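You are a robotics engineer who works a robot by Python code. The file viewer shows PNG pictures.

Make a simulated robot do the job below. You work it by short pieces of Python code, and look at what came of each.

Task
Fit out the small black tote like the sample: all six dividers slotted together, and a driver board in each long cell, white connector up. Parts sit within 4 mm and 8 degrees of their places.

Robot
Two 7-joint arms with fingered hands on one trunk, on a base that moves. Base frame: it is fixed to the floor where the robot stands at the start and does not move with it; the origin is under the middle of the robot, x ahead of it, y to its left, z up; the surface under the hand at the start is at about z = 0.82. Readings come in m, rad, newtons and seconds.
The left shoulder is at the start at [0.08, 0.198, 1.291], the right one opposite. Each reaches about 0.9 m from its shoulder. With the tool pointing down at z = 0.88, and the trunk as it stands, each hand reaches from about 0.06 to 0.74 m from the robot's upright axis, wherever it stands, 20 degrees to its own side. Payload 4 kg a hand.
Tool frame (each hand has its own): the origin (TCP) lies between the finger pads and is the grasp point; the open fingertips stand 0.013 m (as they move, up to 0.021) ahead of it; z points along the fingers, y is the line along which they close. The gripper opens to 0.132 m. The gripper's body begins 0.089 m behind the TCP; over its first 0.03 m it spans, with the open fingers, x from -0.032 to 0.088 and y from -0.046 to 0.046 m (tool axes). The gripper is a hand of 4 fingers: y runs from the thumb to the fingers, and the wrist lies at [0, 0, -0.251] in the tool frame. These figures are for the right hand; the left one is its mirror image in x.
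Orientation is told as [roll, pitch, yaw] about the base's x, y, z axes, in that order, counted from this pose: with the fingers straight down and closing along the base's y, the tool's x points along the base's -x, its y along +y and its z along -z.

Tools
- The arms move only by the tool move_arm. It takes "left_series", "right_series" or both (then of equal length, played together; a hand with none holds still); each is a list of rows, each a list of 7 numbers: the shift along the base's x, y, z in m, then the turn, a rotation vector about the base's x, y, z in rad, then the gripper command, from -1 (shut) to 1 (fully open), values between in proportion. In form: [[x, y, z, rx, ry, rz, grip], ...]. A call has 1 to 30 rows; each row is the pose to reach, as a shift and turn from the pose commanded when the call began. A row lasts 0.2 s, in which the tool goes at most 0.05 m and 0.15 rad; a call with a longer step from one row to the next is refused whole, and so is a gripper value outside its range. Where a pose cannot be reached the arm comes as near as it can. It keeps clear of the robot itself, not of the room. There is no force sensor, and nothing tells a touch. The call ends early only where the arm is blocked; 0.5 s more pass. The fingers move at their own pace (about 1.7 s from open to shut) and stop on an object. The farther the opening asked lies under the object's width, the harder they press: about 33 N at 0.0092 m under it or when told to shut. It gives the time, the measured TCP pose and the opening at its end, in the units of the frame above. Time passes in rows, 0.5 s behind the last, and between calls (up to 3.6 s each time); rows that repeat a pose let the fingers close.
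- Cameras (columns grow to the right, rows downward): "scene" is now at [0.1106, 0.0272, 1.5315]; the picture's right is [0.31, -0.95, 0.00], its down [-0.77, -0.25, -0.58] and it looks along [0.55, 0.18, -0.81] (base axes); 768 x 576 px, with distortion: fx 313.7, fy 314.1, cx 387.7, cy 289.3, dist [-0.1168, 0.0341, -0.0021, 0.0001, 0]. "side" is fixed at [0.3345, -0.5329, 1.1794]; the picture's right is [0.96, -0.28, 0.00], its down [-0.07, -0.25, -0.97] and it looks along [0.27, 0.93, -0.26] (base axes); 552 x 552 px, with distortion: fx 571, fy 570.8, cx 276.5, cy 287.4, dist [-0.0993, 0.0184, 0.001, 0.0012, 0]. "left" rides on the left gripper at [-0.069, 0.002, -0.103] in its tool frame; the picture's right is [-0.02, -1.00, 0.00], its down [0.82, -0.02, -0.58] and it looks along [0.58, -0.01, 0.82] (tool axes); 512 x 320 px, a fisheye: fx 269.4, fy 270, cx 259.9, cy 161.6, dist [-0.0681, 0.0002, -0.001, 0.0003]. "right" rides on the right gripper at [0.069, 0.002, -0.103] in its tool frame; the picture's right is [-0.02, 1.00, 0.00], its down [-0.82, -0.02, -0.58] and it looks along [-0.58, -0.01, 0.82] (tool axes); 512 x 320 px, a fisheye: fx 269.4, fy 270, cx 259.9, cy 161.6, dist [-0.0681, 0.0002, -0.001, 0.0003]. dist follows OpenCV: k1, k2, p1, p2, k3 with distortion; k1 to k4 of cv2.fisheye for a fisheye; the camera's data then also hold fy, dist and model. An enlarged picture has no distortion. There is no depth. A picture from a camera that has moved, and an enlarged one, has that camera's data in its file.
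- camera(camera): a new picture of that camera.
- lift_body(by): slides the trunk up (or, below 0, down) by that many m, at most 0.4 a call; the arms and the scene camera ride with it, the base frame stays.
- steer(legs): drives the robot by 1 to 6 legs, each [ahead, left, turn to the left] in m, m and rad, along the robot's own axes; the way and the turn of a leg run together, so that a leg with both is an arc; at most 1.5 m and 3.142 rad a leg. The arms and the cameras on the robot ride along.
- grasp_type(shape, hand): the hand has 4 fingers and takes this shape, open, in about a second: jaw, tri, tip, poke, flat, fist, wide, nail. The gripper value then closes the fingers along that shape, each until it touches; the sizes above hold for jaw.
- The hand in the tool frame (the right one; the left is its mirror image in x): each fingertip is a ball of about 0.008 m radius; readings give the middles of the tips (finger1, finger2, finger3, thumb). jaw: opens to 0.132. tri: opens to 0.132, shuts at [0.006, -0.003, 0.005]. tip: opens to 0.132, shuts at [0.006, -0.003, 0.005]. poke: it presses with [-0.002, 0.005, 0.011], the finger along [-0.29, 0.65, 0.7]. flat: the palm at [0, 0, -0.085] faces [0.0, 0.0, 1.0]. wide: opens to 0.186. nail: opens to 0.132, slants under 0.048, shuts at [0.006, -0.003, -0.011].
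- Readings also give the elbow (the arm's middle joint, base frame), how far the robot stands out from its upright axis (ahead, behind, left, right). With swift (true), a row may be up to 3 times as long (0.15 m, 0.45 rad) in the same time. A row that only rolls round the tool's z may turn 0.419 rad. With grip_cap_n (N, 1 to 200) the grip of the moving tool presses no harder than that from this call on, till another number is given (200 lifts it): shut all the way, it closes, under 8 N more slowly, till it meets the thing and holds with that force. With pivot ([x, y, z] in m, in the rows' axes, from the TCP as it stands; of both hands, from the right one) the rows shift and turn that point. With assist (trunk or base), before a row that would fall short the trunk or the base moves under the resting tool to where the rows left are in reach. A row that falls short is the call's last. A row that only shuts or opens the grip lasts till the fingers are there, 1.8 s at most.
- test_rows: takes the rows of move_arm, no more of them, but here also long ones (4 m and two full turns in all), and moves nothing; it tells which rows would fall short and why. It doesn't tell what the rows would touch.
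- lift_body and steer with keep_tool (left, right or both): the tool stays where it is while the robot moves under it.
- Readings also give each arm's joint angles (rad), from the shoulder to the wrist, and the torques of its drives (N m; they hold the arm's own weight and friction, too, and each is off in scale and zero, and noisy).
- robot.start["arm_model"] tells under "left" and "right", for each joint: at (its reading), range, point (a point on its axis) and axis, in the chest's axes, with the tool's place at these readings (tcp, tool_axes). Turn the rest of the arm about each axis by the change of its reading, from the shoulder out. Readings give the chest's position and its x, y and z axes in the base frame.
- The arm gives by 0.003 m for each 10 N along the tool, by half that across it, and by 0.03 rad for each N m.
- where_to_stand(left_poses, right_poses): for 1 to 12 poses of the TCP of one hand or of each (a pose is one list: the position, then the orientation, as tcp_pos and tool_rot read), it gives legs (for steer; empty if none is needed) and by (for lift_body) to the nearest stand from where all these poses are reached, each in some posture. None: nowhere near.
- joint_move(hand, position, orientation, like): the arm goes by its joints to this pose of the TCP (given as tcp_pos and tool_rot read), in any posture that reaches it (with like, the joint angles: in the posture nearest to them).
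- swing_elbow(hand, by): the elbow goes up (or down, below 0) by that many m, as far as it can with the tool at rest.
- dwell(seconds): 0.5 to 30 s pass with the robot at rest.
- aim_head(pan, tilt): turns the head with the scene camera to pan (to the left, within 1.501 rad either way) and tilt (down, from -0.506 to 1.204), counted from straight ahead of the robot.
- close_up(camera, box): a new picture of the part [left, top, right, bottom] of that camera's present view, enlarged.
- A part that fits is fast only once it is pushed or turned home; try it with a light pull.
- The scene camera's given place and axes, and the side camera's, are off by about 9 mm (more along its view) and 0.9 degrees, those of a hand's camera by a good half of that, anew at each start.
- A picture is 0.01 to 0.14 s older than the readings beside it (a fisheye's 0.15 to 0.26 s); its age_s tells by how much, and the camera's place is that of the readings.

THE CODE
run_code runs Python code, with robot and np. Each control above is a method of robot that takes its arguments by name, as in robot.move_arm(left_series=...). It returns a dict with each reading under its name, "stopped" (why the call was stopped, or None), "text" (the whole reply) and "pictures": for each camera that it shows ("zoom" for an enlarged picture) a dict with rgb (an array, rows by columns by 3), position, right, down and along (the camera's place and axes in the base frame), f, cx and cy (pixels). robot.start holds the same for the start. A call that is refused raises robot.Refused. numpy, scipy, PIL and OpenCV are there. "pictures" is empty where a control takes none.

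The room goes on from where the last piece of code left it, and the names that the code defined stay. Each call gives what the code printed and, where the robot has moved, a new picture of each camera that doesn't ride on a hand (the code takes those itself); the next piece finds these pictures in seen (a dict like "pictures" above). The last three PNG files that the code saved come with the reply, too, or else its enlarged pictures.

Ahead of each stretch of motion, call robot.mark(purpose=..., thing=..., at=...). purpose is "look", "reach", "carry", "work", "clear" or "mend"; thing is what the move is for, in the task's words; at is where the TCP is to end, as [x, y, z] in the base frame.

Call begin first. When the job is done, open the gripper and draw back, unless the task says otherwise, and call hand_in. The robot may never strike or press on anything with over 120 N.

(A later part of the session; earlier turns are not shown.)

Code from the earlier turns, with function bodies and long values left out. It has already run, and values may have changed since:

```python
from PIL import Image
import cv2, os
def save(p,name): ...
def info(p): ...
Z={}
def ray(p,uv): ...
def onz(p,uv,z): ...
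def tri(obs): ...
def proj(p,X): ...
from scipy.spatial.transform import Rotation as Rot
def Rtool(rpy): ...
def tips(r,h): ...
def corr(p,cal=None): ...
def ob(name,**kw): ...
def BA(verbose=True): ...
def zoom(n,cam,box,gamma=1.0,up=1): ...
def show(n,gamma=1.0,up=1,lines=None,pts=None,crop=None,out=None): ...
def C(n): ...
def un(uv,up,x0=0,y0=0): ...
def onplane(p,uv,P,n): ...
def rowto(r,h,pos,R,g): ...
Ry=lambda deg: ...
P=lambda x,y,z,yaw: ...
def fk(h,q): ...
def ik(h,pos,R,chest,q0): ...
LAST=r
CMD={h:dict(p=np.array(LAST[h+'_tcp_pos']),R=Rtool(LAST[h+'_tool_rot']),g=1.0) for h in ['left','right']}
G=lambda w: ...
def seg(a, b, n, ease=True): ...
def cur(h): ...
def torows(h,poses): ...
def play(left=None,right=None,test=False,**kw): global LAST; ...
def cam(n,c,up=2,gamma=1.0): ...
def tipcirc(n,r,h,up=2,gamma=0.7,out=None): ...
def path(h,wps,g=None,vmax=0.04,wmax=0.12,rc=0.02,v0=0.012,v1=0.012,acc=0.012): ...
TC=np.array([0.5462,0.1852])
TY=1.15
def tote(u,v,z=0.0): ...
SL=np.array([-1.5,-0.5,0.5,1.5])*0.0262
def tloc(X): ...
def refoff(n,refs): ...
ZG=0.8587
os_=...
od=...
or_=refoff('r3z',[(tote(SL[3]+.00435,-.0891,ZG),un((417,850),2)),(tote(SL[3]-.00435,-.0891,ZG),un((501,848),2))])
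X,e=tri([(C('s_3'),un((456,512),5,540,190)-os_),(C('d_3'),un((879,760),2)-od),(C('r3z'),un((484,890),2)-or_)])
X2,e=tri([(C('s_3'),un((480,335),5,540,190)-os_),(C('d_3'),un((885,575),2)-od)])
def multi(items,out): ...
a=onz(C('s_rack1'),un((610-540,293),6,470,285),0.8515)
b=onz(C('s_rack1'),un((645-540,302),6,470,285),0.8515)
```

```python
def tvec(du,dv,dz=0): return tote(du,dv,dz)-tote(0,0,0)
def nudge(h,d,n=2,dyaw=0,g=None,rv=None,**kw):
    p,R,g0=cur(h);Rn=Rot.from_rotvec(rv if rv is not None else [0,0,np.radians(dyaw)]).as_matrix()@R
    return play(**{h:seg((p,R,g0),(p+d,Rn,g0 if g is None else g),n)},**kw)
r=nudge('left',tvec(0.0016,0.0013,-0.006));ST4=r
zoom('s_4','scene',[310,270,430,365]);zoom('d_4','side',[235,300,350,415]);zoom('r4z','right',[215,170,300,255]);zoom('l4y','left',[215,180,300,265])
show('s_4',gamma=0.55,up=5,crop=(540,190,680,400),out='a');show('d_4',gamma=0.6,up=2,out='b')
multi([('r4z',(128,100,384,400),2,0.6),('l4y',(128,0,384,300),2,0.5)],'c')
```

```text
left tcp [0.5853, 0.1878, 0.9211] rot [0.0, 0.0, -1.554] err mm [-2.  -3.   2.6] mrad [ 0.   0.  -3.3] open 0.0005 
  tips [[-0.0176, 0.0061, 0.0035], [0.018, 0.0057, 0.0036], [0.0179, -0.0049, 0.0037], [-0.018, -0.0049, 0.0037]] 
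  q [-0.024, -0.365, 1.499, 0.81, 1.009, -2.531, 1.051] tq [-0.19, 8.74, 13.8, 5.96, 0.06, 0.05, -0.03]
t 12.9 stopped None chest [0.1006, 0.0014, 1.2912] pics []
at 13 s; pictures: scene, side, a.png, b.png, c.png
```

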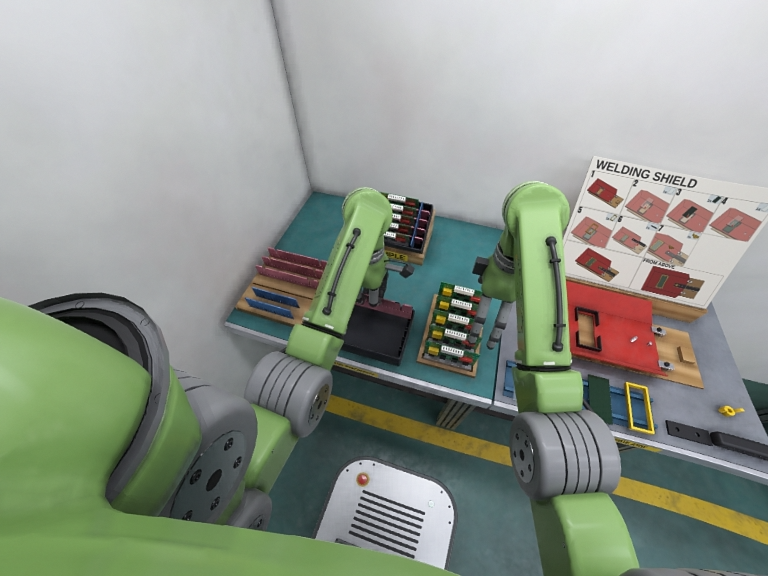

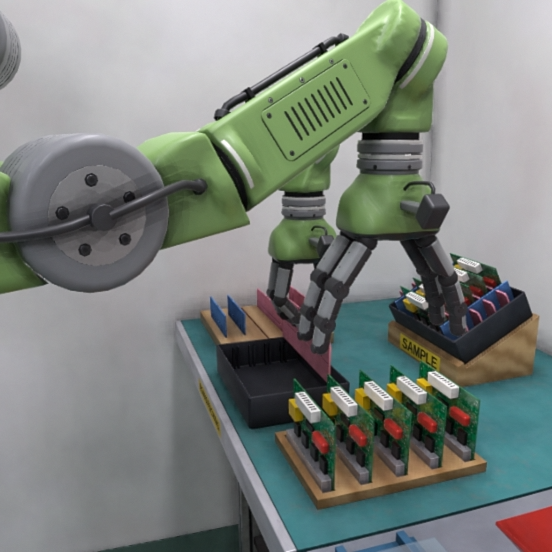

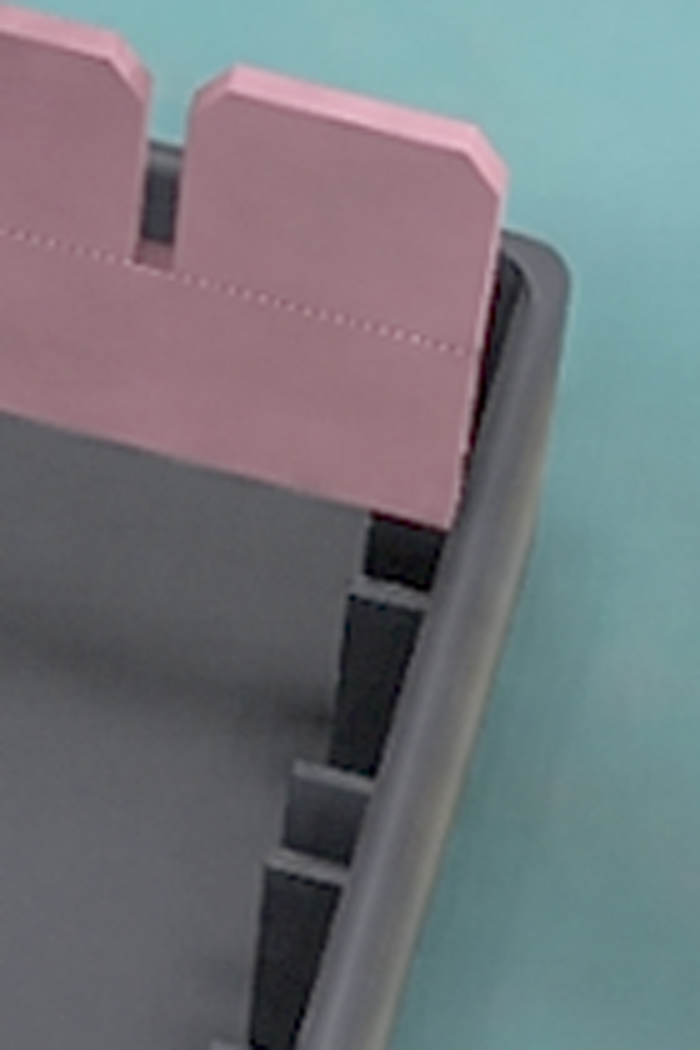

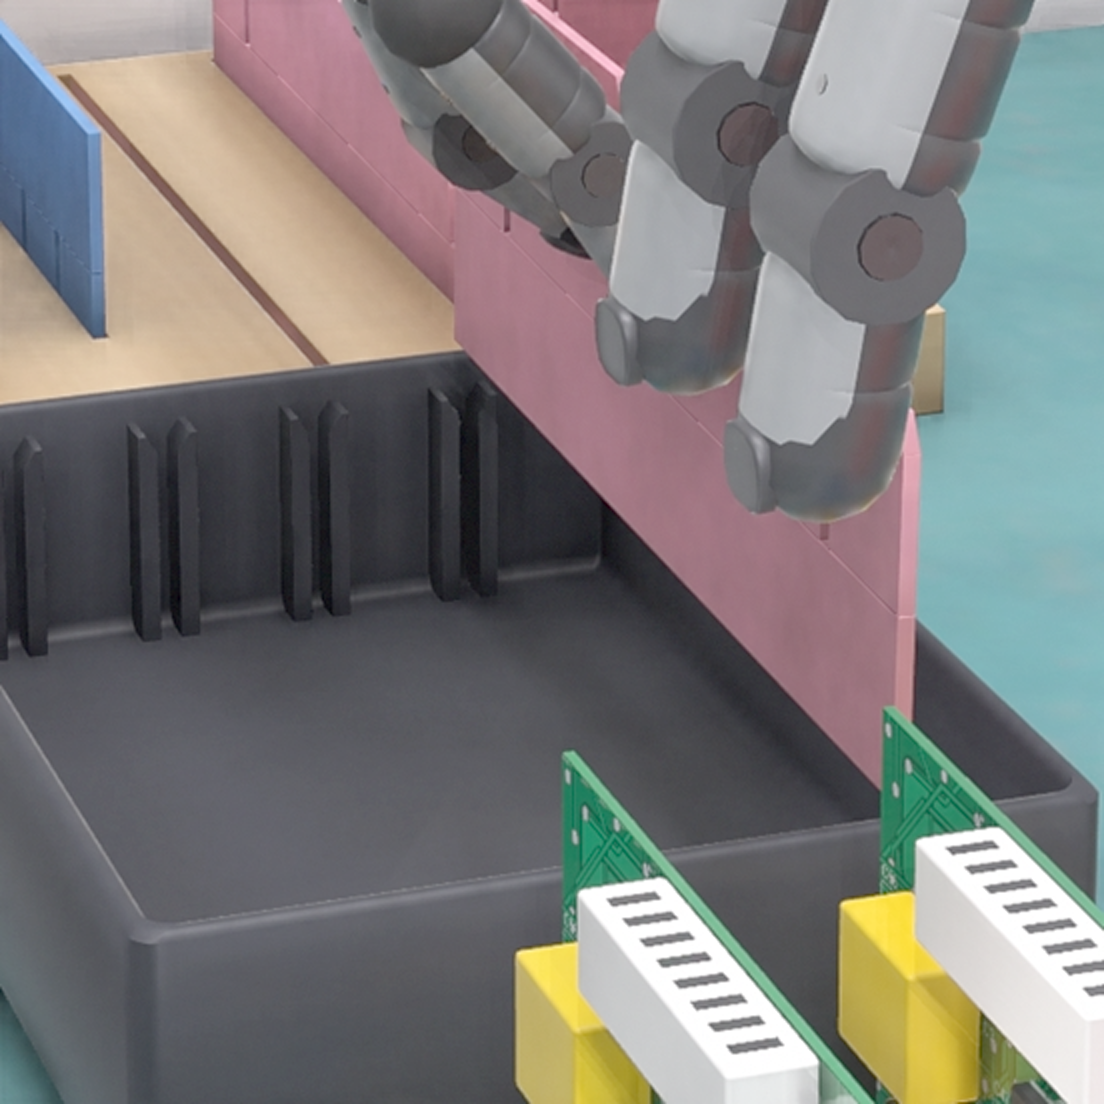

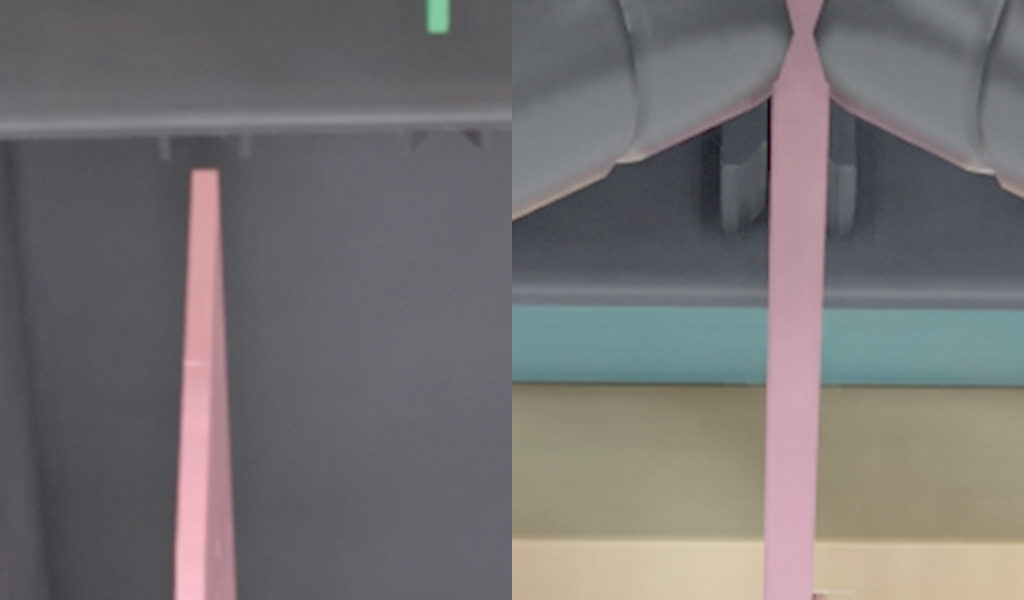

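```python
os_=refoff('s_4',[(tote(SL[3]-.00435,-.0891,ZG),un((349,583),5,540,190)),(tote(SL[2]+.00435,-.0891,ZG),un((295,765),5,540,190)),(tote(SL[2]-.00435,-.0891,ZG),un((267,856),5,540,190))])
X2,e=tri([(C('s_4'),un((473,352),5,540,190)-os_),(C('d_4'),un((899,617),2)-od)]);print('near mid',tloc(X2),e)
print('near bot',tloc(onz(C('s_4'),un((449,529),5,540,190)-os_,X2[2]-0.027)))
print('far bottom',tloc(onplane(C('d_4'),un((455,340),2)-od,X2+[0,0.1905,0],np.array([-0.02,1,0]))))
```

```text
s_4 ref offsets [[-2.0, -0.4], [-1.7, -0.1], [-1.8, -0.3]]
near mid [ 0.0389 -0.0962  0.8931] [np.float64(0.00014059738613497624), np.float64(0.00014059738613502086)]
near bot [ 0.0381 -0.0962  0.8661]
far bottom [0.0384 0.0943 0.8675]
at 13 s; pictures: none, as the robot has not moved
```

```python
p,R,g=cur('left');p1=p+tvec(-0.0002,0.0009,0)
r=play([(p1,R,g),(p1+[0,0,-0.002],R,g),(p1+[0,0,-0.005],R,g)]);ST5=r
def chk(k,slot):
    zoom(f's_{k}','scene',[310,270,430,365]);zoom(f'd_{k}','side',[235,300,350,415]);zoom(f'r{k}z','right',[215,170,300,255]);zoom(f'l{k}y','left',[215,180,300,265])
    show(f's_{k}',gamma=0.55,up=5,crop=(540,190,680,400),out='a');show(f'd_{k}',gamma=0.6,up=2,out='b')
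    multi([(f'r{k}z',(128,100,384,400),2,0.6),(f'l{k}y',(128,0,384,300),2,0.5)],'c')
chk(5,3)
```

```text
left tcp [0.5849, 0.1899, 0.9172] rot [0.0, -0.002, -1.555] err mm [-2.1 -1.8  3.7] mrad [-2.  -0.  -4.3] open 0.0005 
  tips [[-0.0176, 0.0061, 0.0035], [0.018, 0.0057, 0.0036], [0.0179, -0.0049, 0.0037], [-0.018, -0.0049, 0.0037]] 
  q [-0.021, -0.365, 1.484, 0.82, 0.998, -2.517, 1.035] tq [0.42, 8.8, 13.31, 6.31, -0.02, 0.02, 0.0]
t 13.8 stopped None chest [0.1006, 0.0013, 1.2912] pics []
at 14 s; pictures: scene, side, a.png, b.png, c.png
```

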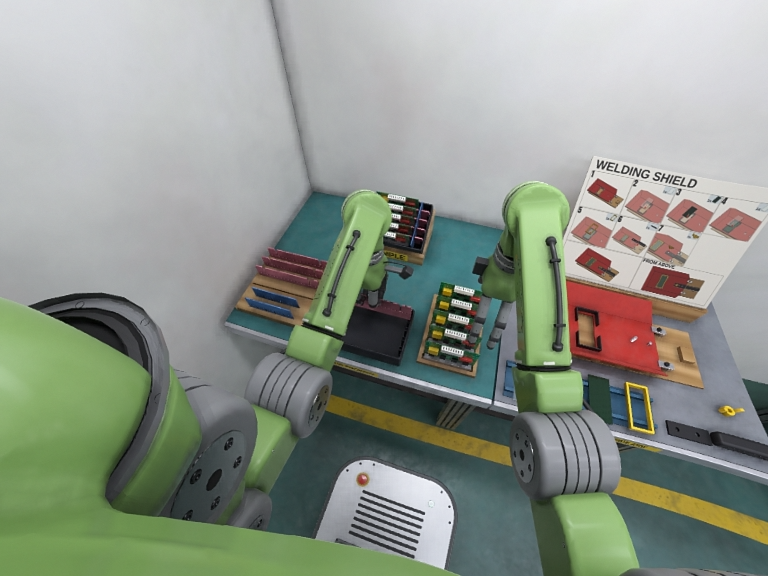

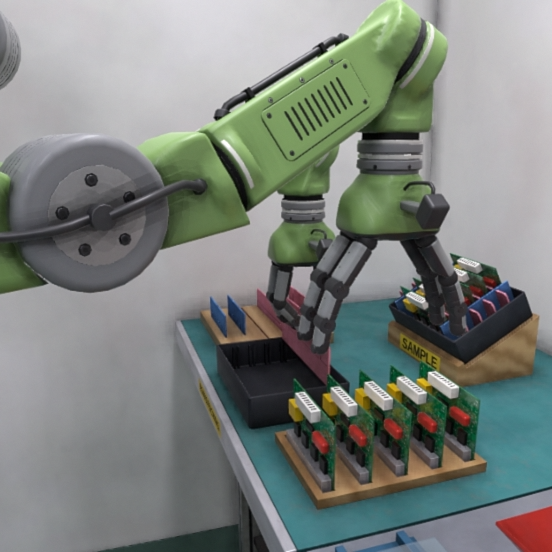

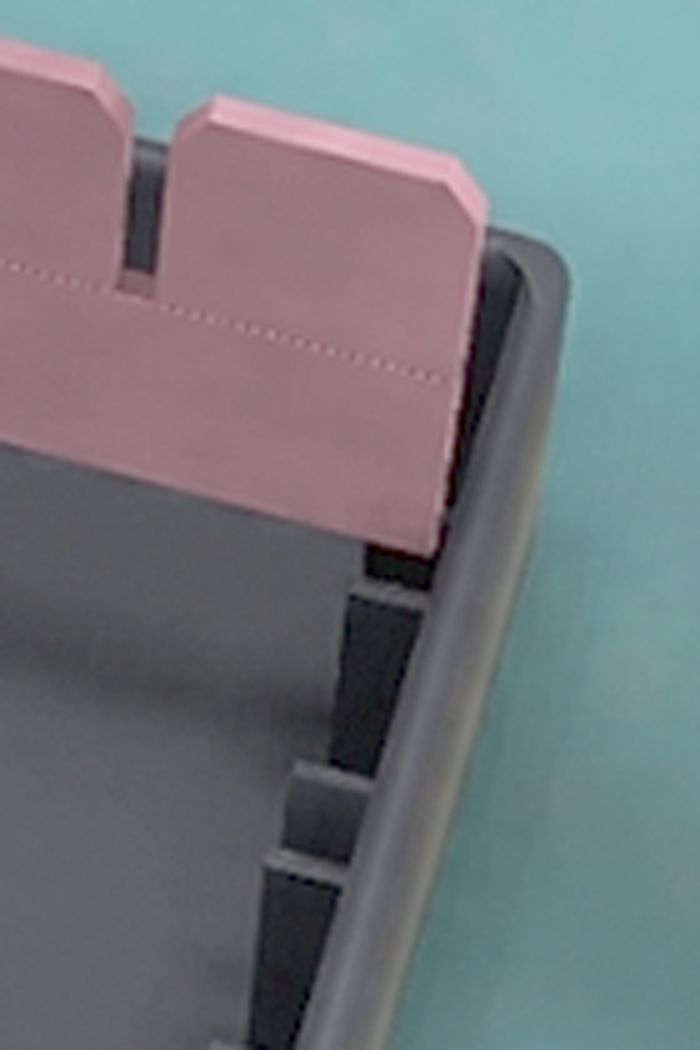

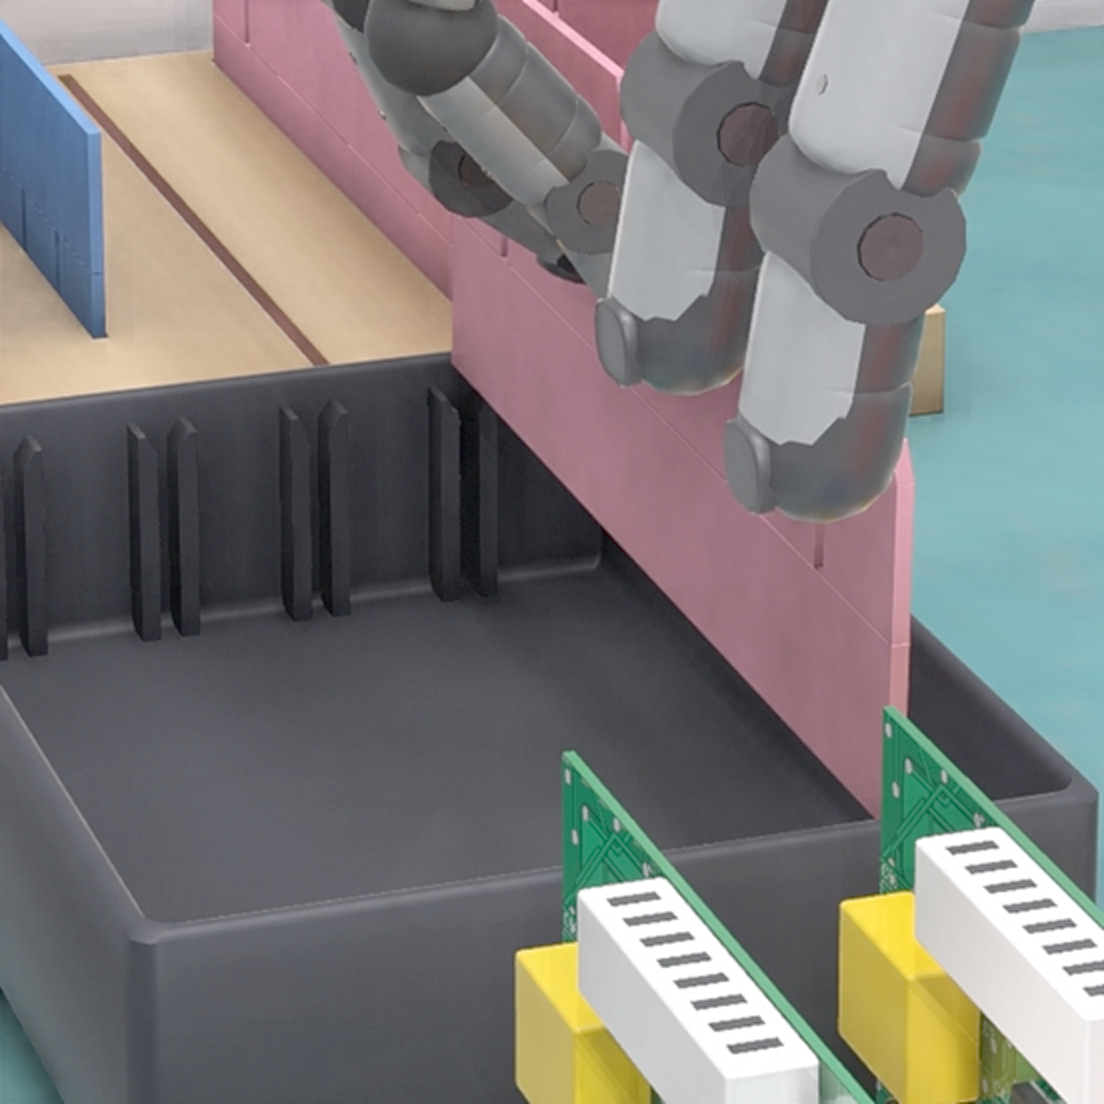

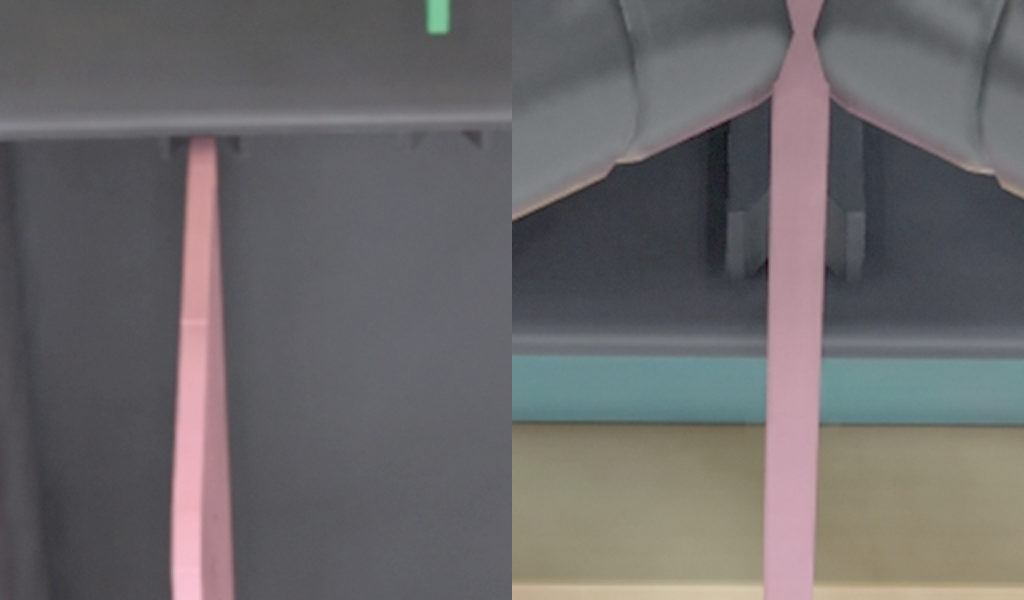

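```python
os_=refoff('s_5',[(tote(SL[3]-.00435,-.0891,ZG),un((349,583),5,540,190)),(tote(SL[2]+.00435,-.0891,ZG),un((295,765),5,540,190)),(tote(SL[2]-.00435,-.0891,ZG),un((267,856),5,540,190))])
X2,e=tri([(C('s_5'),un((456,382),5,540,190)-os_),(C('d_5'),un((893,644),2)-od)]);print('near mid',tloc(X2),e)
print('near bot',tloc(onz(C('s_5'),un((431,556),5,540,190)-os_,X2[2]-0.027)))
print('far bottom',tloc(onplane(C('d_5'),un((452,362),2)-od,X2+[0,0.1905,0],np.array([-0.02,1,0]))))
zoom('d_5f','side',[240,310,332,402]);show('d_5f',up=6,gamma=0.55,crop=(180,100,330,230),out='a')
```

```text
s_5 ref offsets [[-2.1, -0.5], [-1.9, -0.3], [-1.9, -0.4]]
near mid [ 0.0384 -0.0952  0.8888] [np.float64(0.0002020830991400852), np.float64(0.00020208309914013627)]
near bot [ 0.0376 -0.0951  0.8618]
far bottom [0.0382 0.0952 0.8633]
at 14 s; pictures: d_5f.png, a.png
```

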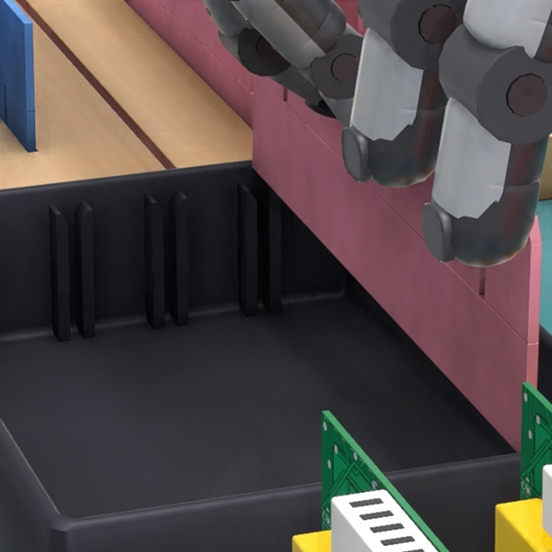

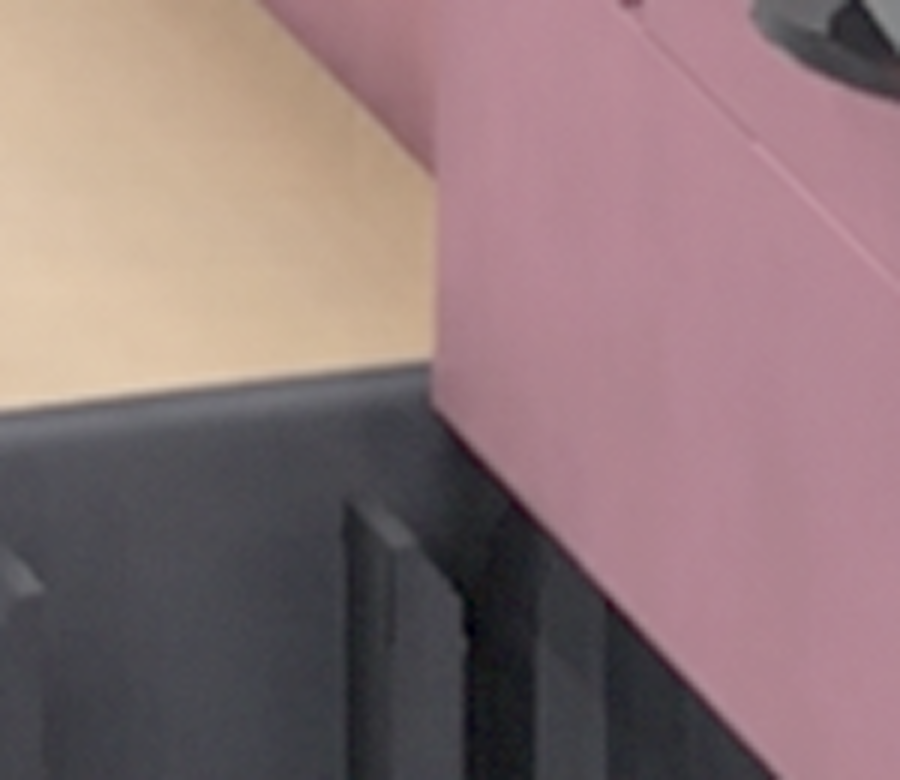

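```python
def zerr(r,h): return r[h+'_tcp_pos'][2]-CMD[h]['p'][2]
e0=zerr(LAST,'left')
r=nudge('left',np.array([0,0,-0.010]),n=2)
if zerr(r,'left')<e0+0.002:
    r=nudge('left',np.array([0,0,-0.030]),n=5)
ST6=r
chk(6,3)
```

```text
left tcp [0.5843, 0.1896, 0.9065] rot [0.0, 0.0, -1.555] err mm [-2.7 -2.1  3. ] mrad [ 0.   0.  -4.3] open 0.0005 
  tips [[-0.0176, 0.0061, 0.0035], [0.018, 0.0057, 0.0036], [0.0179, -0.0049, 0.0037], [-0.018, -0.0049, 0.0037]] 
  q [-0.023, -0.363, 1.449, 0.836, 0.974, -2.485, 1.012] tq [0.51, 8.42, 13.41, 6.4, 0.05, 0.13, -0.03]
t 14.5 stopped None chest [0.1006, 0.0013, 1.2912] pics []
left tcp [0.5839, 0.1899, 0.8768] rot [0.0, -0.002, -1.555] err mm [-3.1 -1.8  3.3] mrad [-2.  -0.  -4.3] open 0.0007 
  tips [[-0.0176, 0.0061, 0.0035], [0.018, 0.0057, 0.0036], [0.0179, -0.0049, 0.0037], [-0.018, -0.0049, 0.0037]] 
  q [-0.021, -0.351, 1.353, 0.871, 0.906, -2.391, 0.941] tq [0.22, 9.1, 13.2, 6.45, 0.14, 0.27, -0.06]
t 15.8 stopped None chest [0.1013, 0.0008, 1.2907] pics []
at 16 s; pictures: scene, side, a.png, b.png, c.png
```

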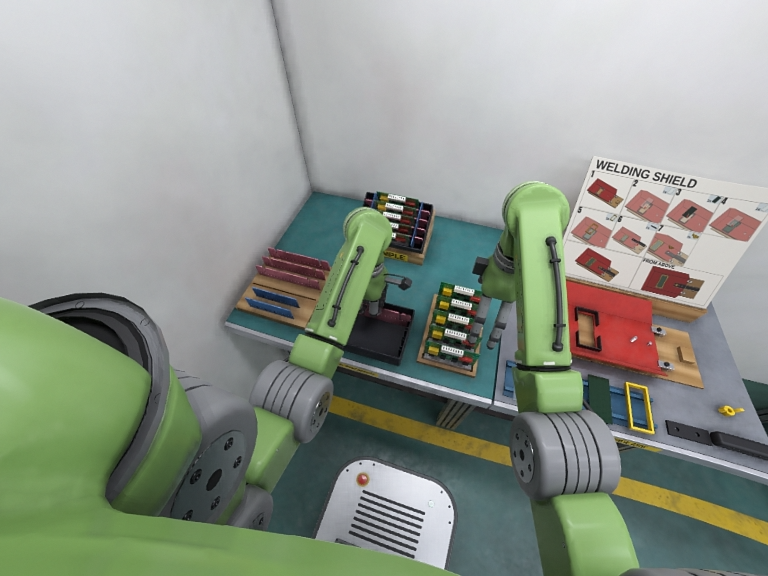

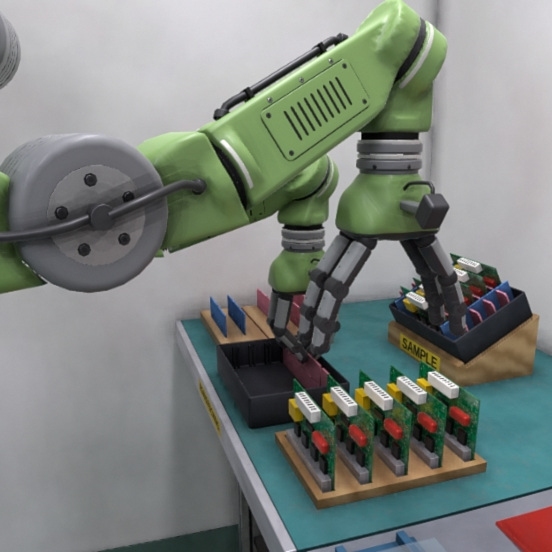

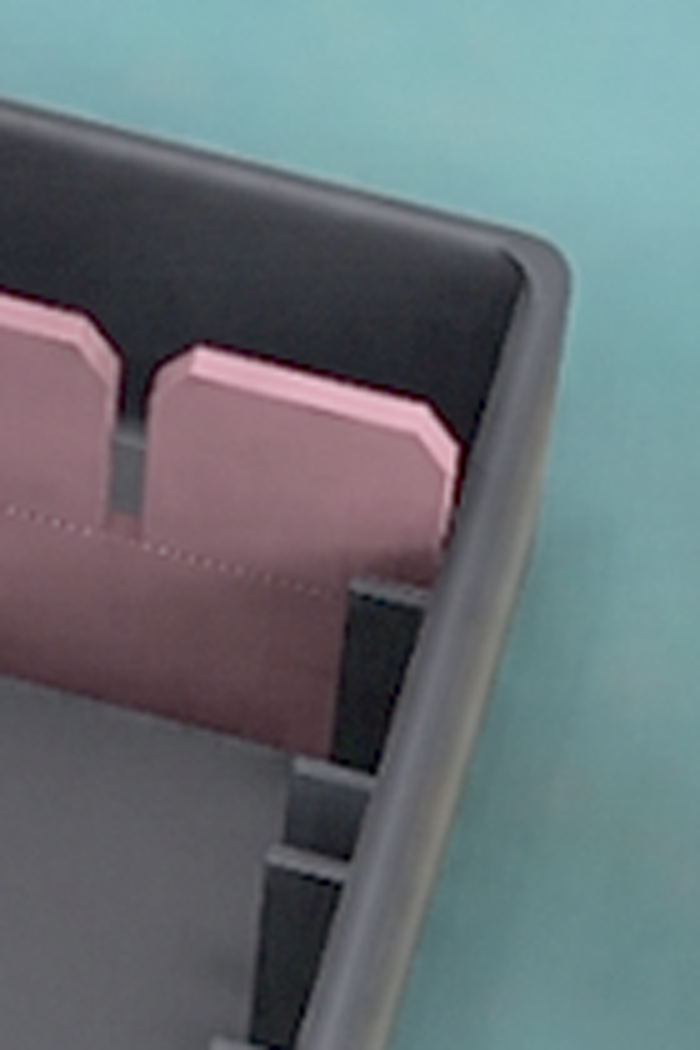

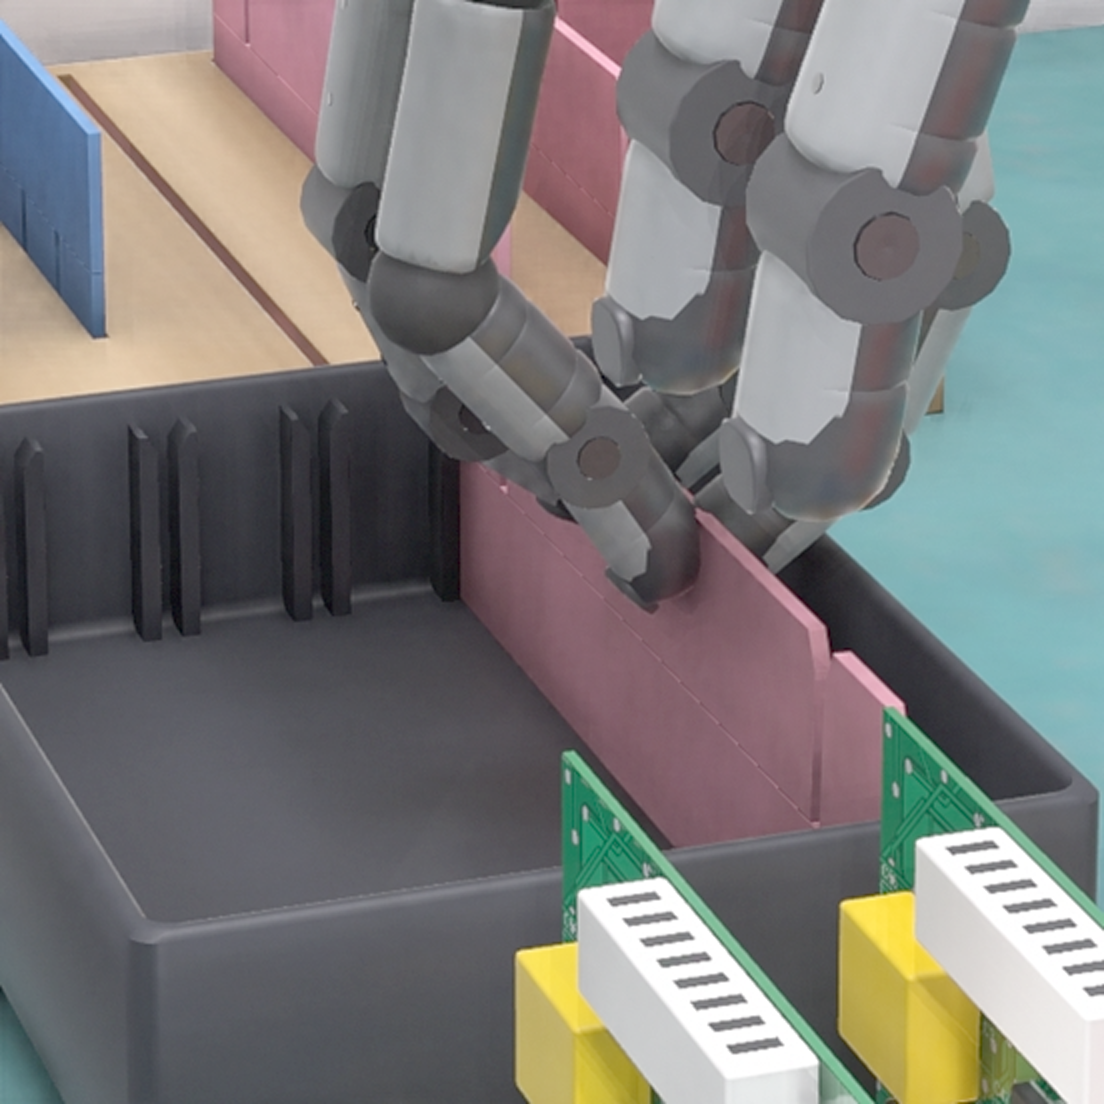

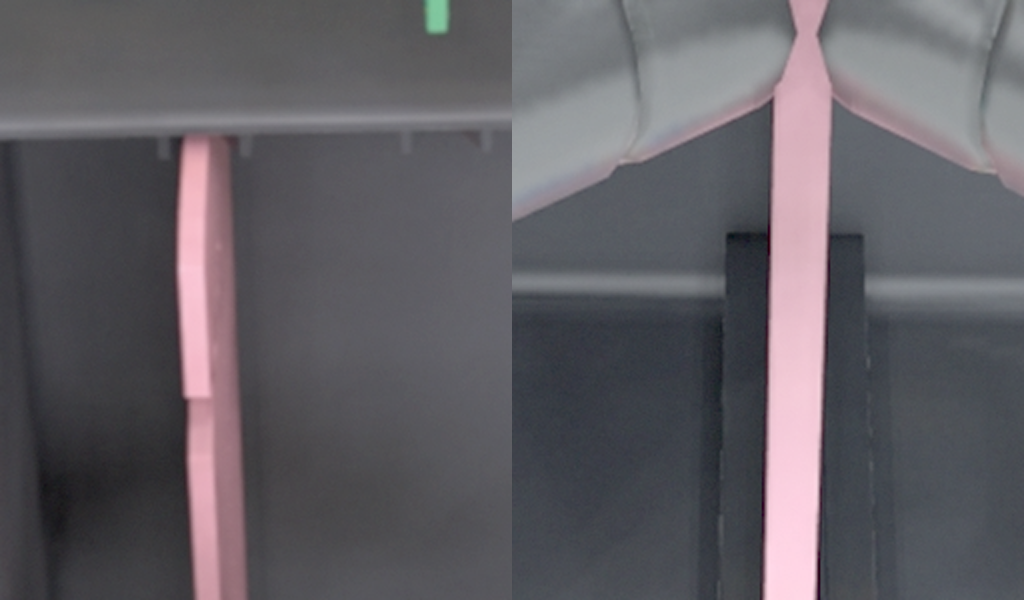

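```python
PKC=[np.array(v) for v in [(0.5765,0.4437,0),(0.6109,0.4444,0),(0.6451,0.4449,0),(0.6795,0.4455,0)]]
OFFG=np.array([0.0002,0.003,0.8775]);OFFP=cur('left')[0]-tote(SL[3],0);print(OFFP)
p,R,g=cur('left')
robot.mark(purpose='clear',thing='pink divider',at=[float(v) for v in p+[0,0,0.035]])
play([(p,R,G(0.012))])
pg=PKC[1]+OFFG
robot.mark(purpose='reach',thing='pink divider',at=[float(v) for v in pg])
L=path('left',[(p+[0,0,0.045],R),(pg+[0,0,0.045],Ry(-88.7)),(pg+[0,0,0.018],Ry(-88.7))],rc=0.02,v0=0.006)
print([np.round(l[0],3).tolist() for l in L])
r=play(L)
zoom('l7z','left',[170,10,350,250],up=2,gamma=0.8);zoom('s_7','scene',[310,270,430,365],gamma=0.6);zoom('d_7','side',[235,300,350,415],up=2,gamma=0.6)
```

```text
[0.0016 0.0057 0.8735]
left tcp [0.5852, 0.1902, 0.876] rot [0.0, -0.002, -1.555] err mm [-1.8 -1.5  2.5] mrad [-2.  -0.  -4.3] open 0.0111 
  tips [[-0.0183, 0.0131, 0.0054], [0.0178, 0.0134, 0.0046], [0.018, -0.0137, 0.0049], [-0.0179, -0.013, 0.0053]] 
  q [-0.021, -0.351, 1.351, 0.874, 0.902, -2.389, 0.939] tq [0.49, 9.13, 13.21, 5.62, 0.09, 0.01, -0.03]
t 17.3 stopped None chest [0.1018, 0.0008, 1.2906] pics []
[[0.587, 0.192, 0.885], [0.587, 0.194, 0.909], [0.59, 0.225, 0.919], [0.594, 0.265, 0.92], [0.598, 0.304, 0.92], [0.601, 0.343, 0.921], [0.605, 0.383, 0.921], [0.609, 0.421, 0.922], [0.611, 0.447, 0.913], [0.611, 0.447, 0.896]]
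left tcp [0.6064, 0.4474, 0.8966] rot [-0.003, -0.005, -1.553] err mm [-4.7  0.   1.1] mrad [-5.1  2.9 -4.9] open 0.0125 
  tips [[-0.0183, 0.0131, 0.0054], [0.0176, 0.0145, 0.0057], [0.018, -0.0137, 0.0049], [-0.0173, -0.0138, 0.0052]] 
  q [0.525, 0.136, 1.051, 0.686, 0.904, -2.391, 0.393] tq [-0.3, 12.96, 13.55, 6.25, 0.05, 0.04, 0.0]
t 19.8 stopped None chest [0.1013, 0.0009, 1.2889] pics []
at 20 s; pictures: scene, side, l7z.png, s_7.png, d_7.png
```

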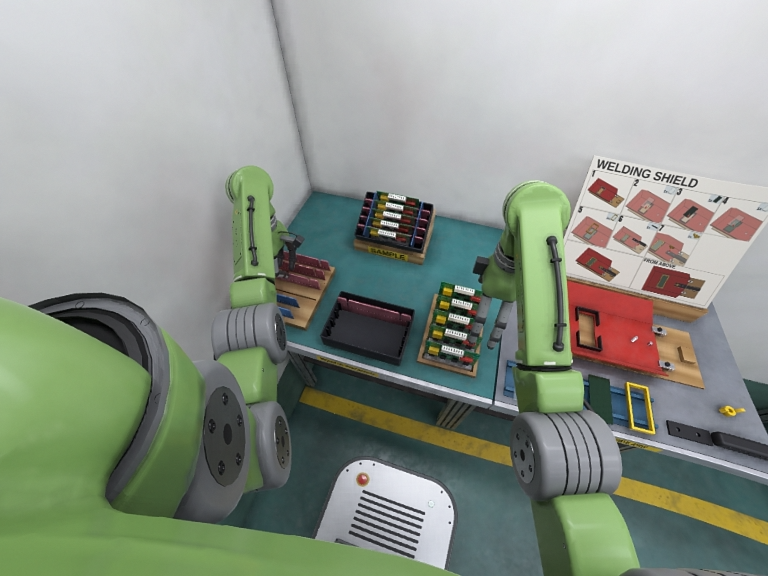

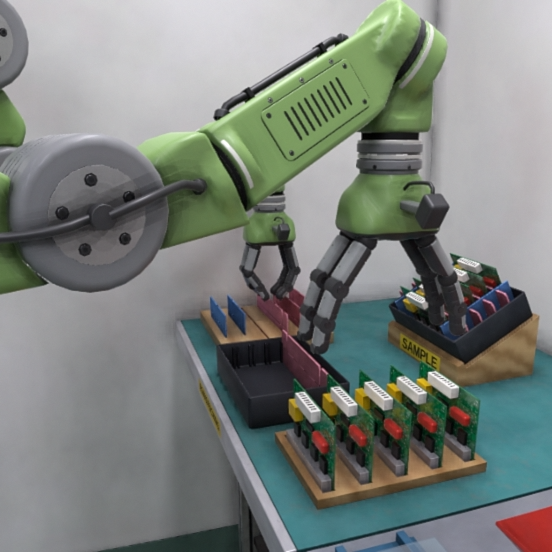

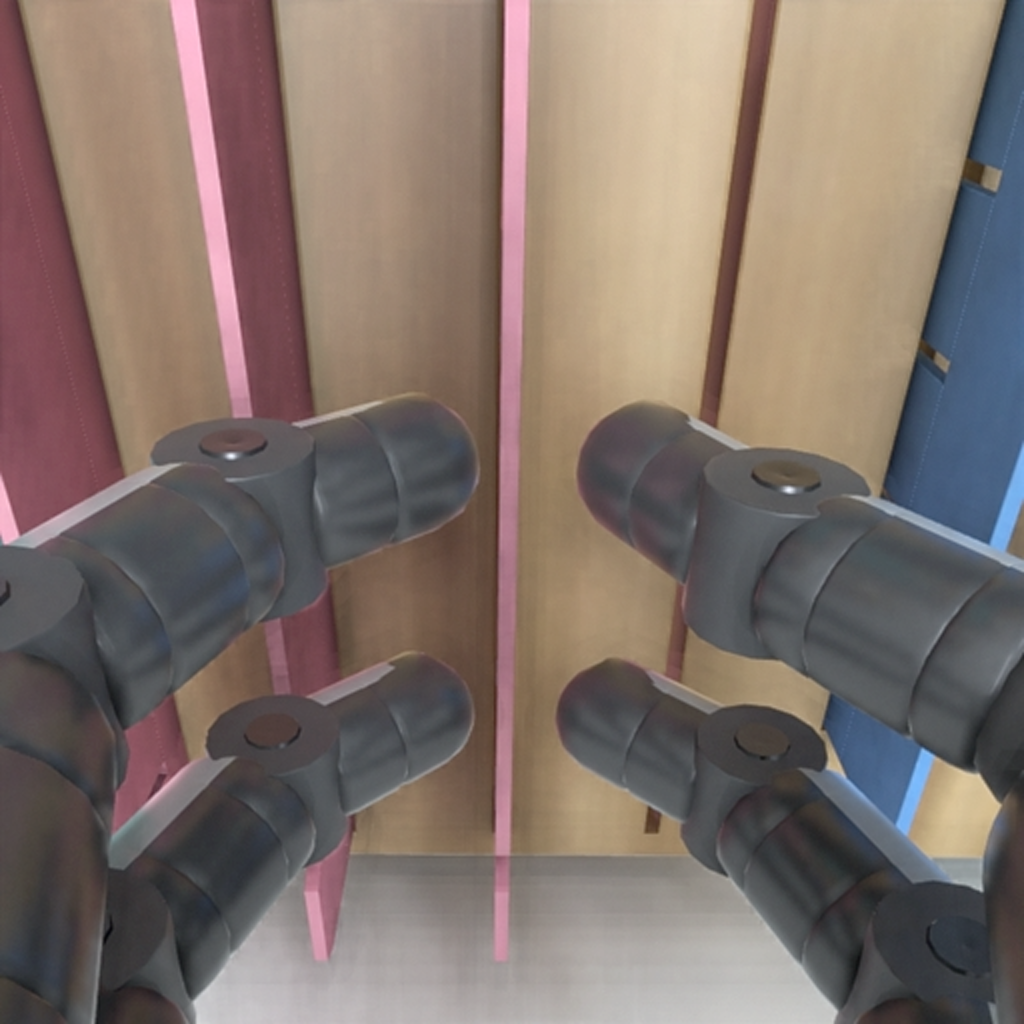

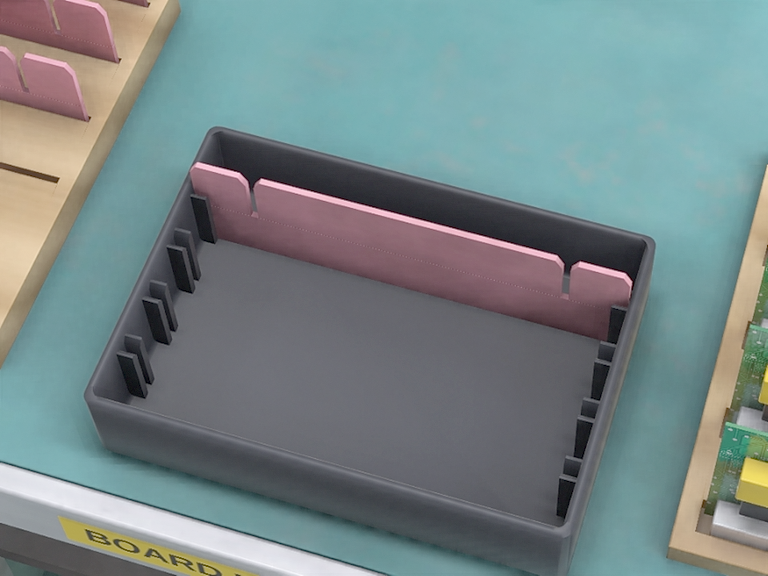

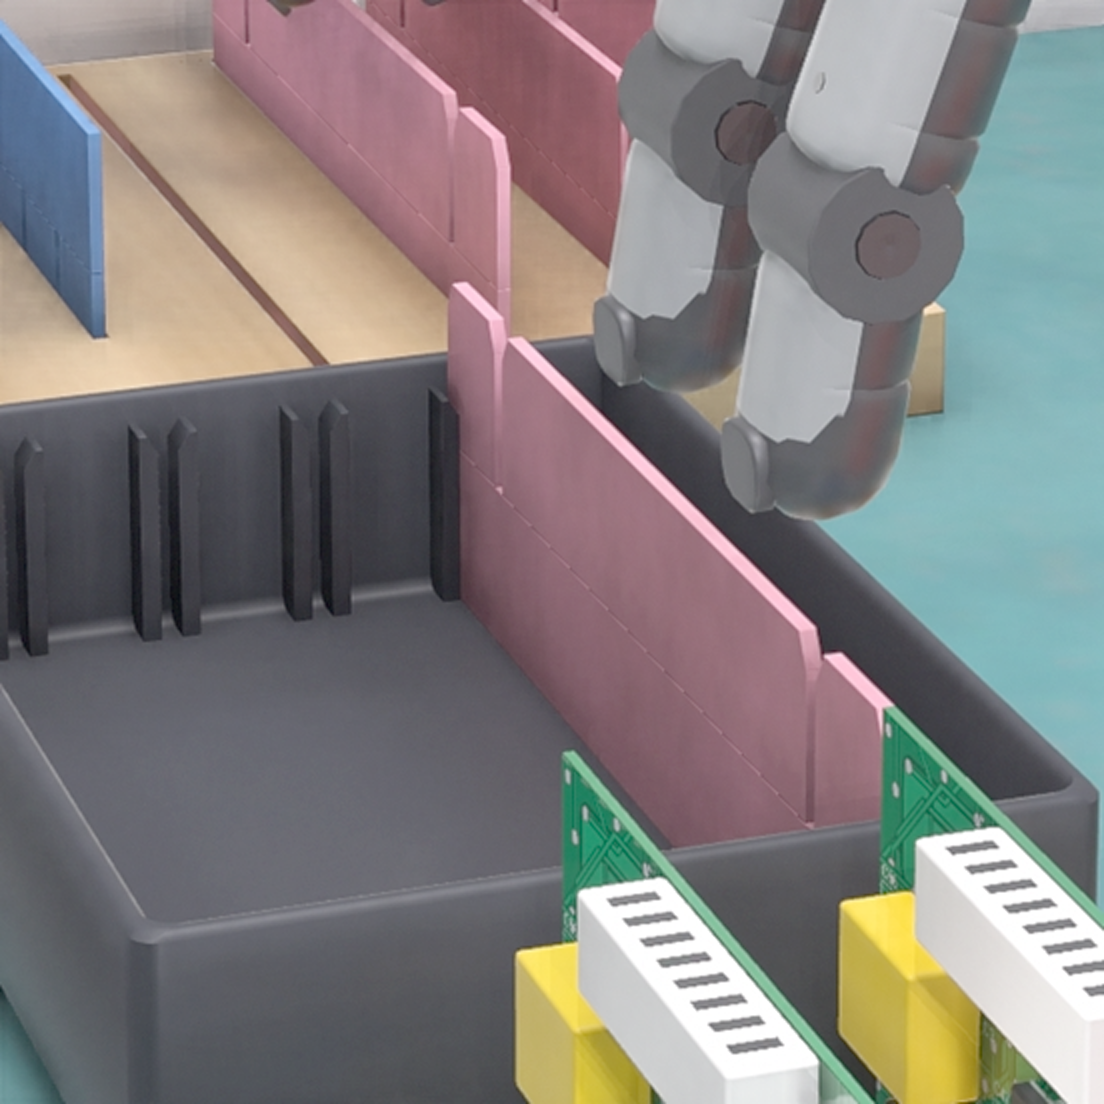

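```python
def grab(h,pg,R,gopen,n=3,**kw):
    L=seg(cur(h),(pg,R,gopen),n)+[(pg,R,gopen),(pg,R,-1)]
    return play(**{h:L},**kw)
pg=PKC[1]+OFFG+[0.0013,0,0]
r=grab('left',pg,Ry(-88.7),G(0.012))
zoom('l8z','left',[170,10,350,250],up=1,gamma=0.8)
def carry_pink(slot,dv=0.0,du=0.0):
    pg,R,_=cur('left');tg=tote(SL[slot],0)+OFFP+tvec(du,dv)
    robot.mark(purpose='carry',thing='pink divider',at=[float(v) for v in tg])
    L=path('left',[(pg+[0,0,0.068],R),(tg+[0,0,0.072],Ry(-90+TY)),(tg+[0,0,0.0465],Ry(-90+TY))],rc=0.02,v0=0.006,v1=0.005)
    print([np.round(l[0],3).tolist() for l in L])
    return play(L)
def chk(k,slot):
    zoom(f's_{k}','scene',[310,270,430,365]);zoom(f'd_{k}','side',[215,300,330,415]);zoom(f'r{k}z','right',[235,170,320,255]);zoom(f'l{k}y','left',[215,180,300,265])
    y0=190+(3-slot)*57;x0=540-(3-slot)*13
    show(f's_{k}',gamma=0.55,up=5,crop=(x0,y0,x0+140,y0+210),out='a');show(f'd_{k}',gamma=0.6,up=2,out='b')
    xr=int(np.clip(10+(3-slot)*118,0,256))
    multi([(f'r{k}z',(xr,100,xr+256,400),2,0.6),(f'l{k}y',(128,0,384,300),2,0.5)],'c');print('crop',x0,y0,xr)
if r['stopped'] is None:
    r=carry_pink(2);chk(9,2)
```

```text
left tcp [0.6103, 0.4455, 0.8792] rot [-0.002, -0.003, -1.553] err mm [-2.1 -1.9  1.7] mrad [-3.   1.9 -4.9] open 0.0 
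  tips [[-0.0182, 0.0069, 0.0056], [0.0177, 0.0055, 0.005], [0.0175, -0.0065, 0.0045], [-0.0177, -0.0065, 0.0038]] 
  q [0.52, 0.145, 0.997, 0.698, 0.862, -2.332, 0.358] tq [0.21, 13.02, 13.57, 6.79, 0.02, 0.0, -0.03]
t 21.8 stopped None chest [0.1014, 0.0011, 1.2889] pics []
[[0.612, 0.447, 0.888], [0.612, 0.447, 0.909], [0.612, 0.444, 0.939], [0.605, 0.41, 0.946], [0.598, 0.374, 0.946], [0.59, 0.338, 0.946], [0.583, 0.301, 0.945], [0.576, 0.265, 0.945], [0.569, 0.23, 0.945], [0.563, 0.201, 0.944], [0.561, 0.191, 0.93], [0.561, 0.191, 0.92]]
left tcp [0.5583, 0.1904, 0.9224] rot [0.002, -0.005, -1.552] err mm [-2.6 -0.8  2.4] mrad [-5.  -2.1 -1.3] open 0.0 
  tips [[-0.0182, 0.0069, 0.0056], [0.0177, 0.0055, 0.005], [0.0175, -0.0065, 0.0045], [-0.018, -0.0054, 0.004]] 
  q [-0.019, -0.524, 1.602, 0.873, 1.019, -2.538, 1.052] tq [-0.31, 8.23, 13.03, 5.98, 0.08, 0.08, 0.06]
t 25.5 stopped None chest [0.1018, -0.0002, 1.2885] pics []
crop 527 247 128
at 25 s; pictures: scene, side, a.png, b.png, c.png
```

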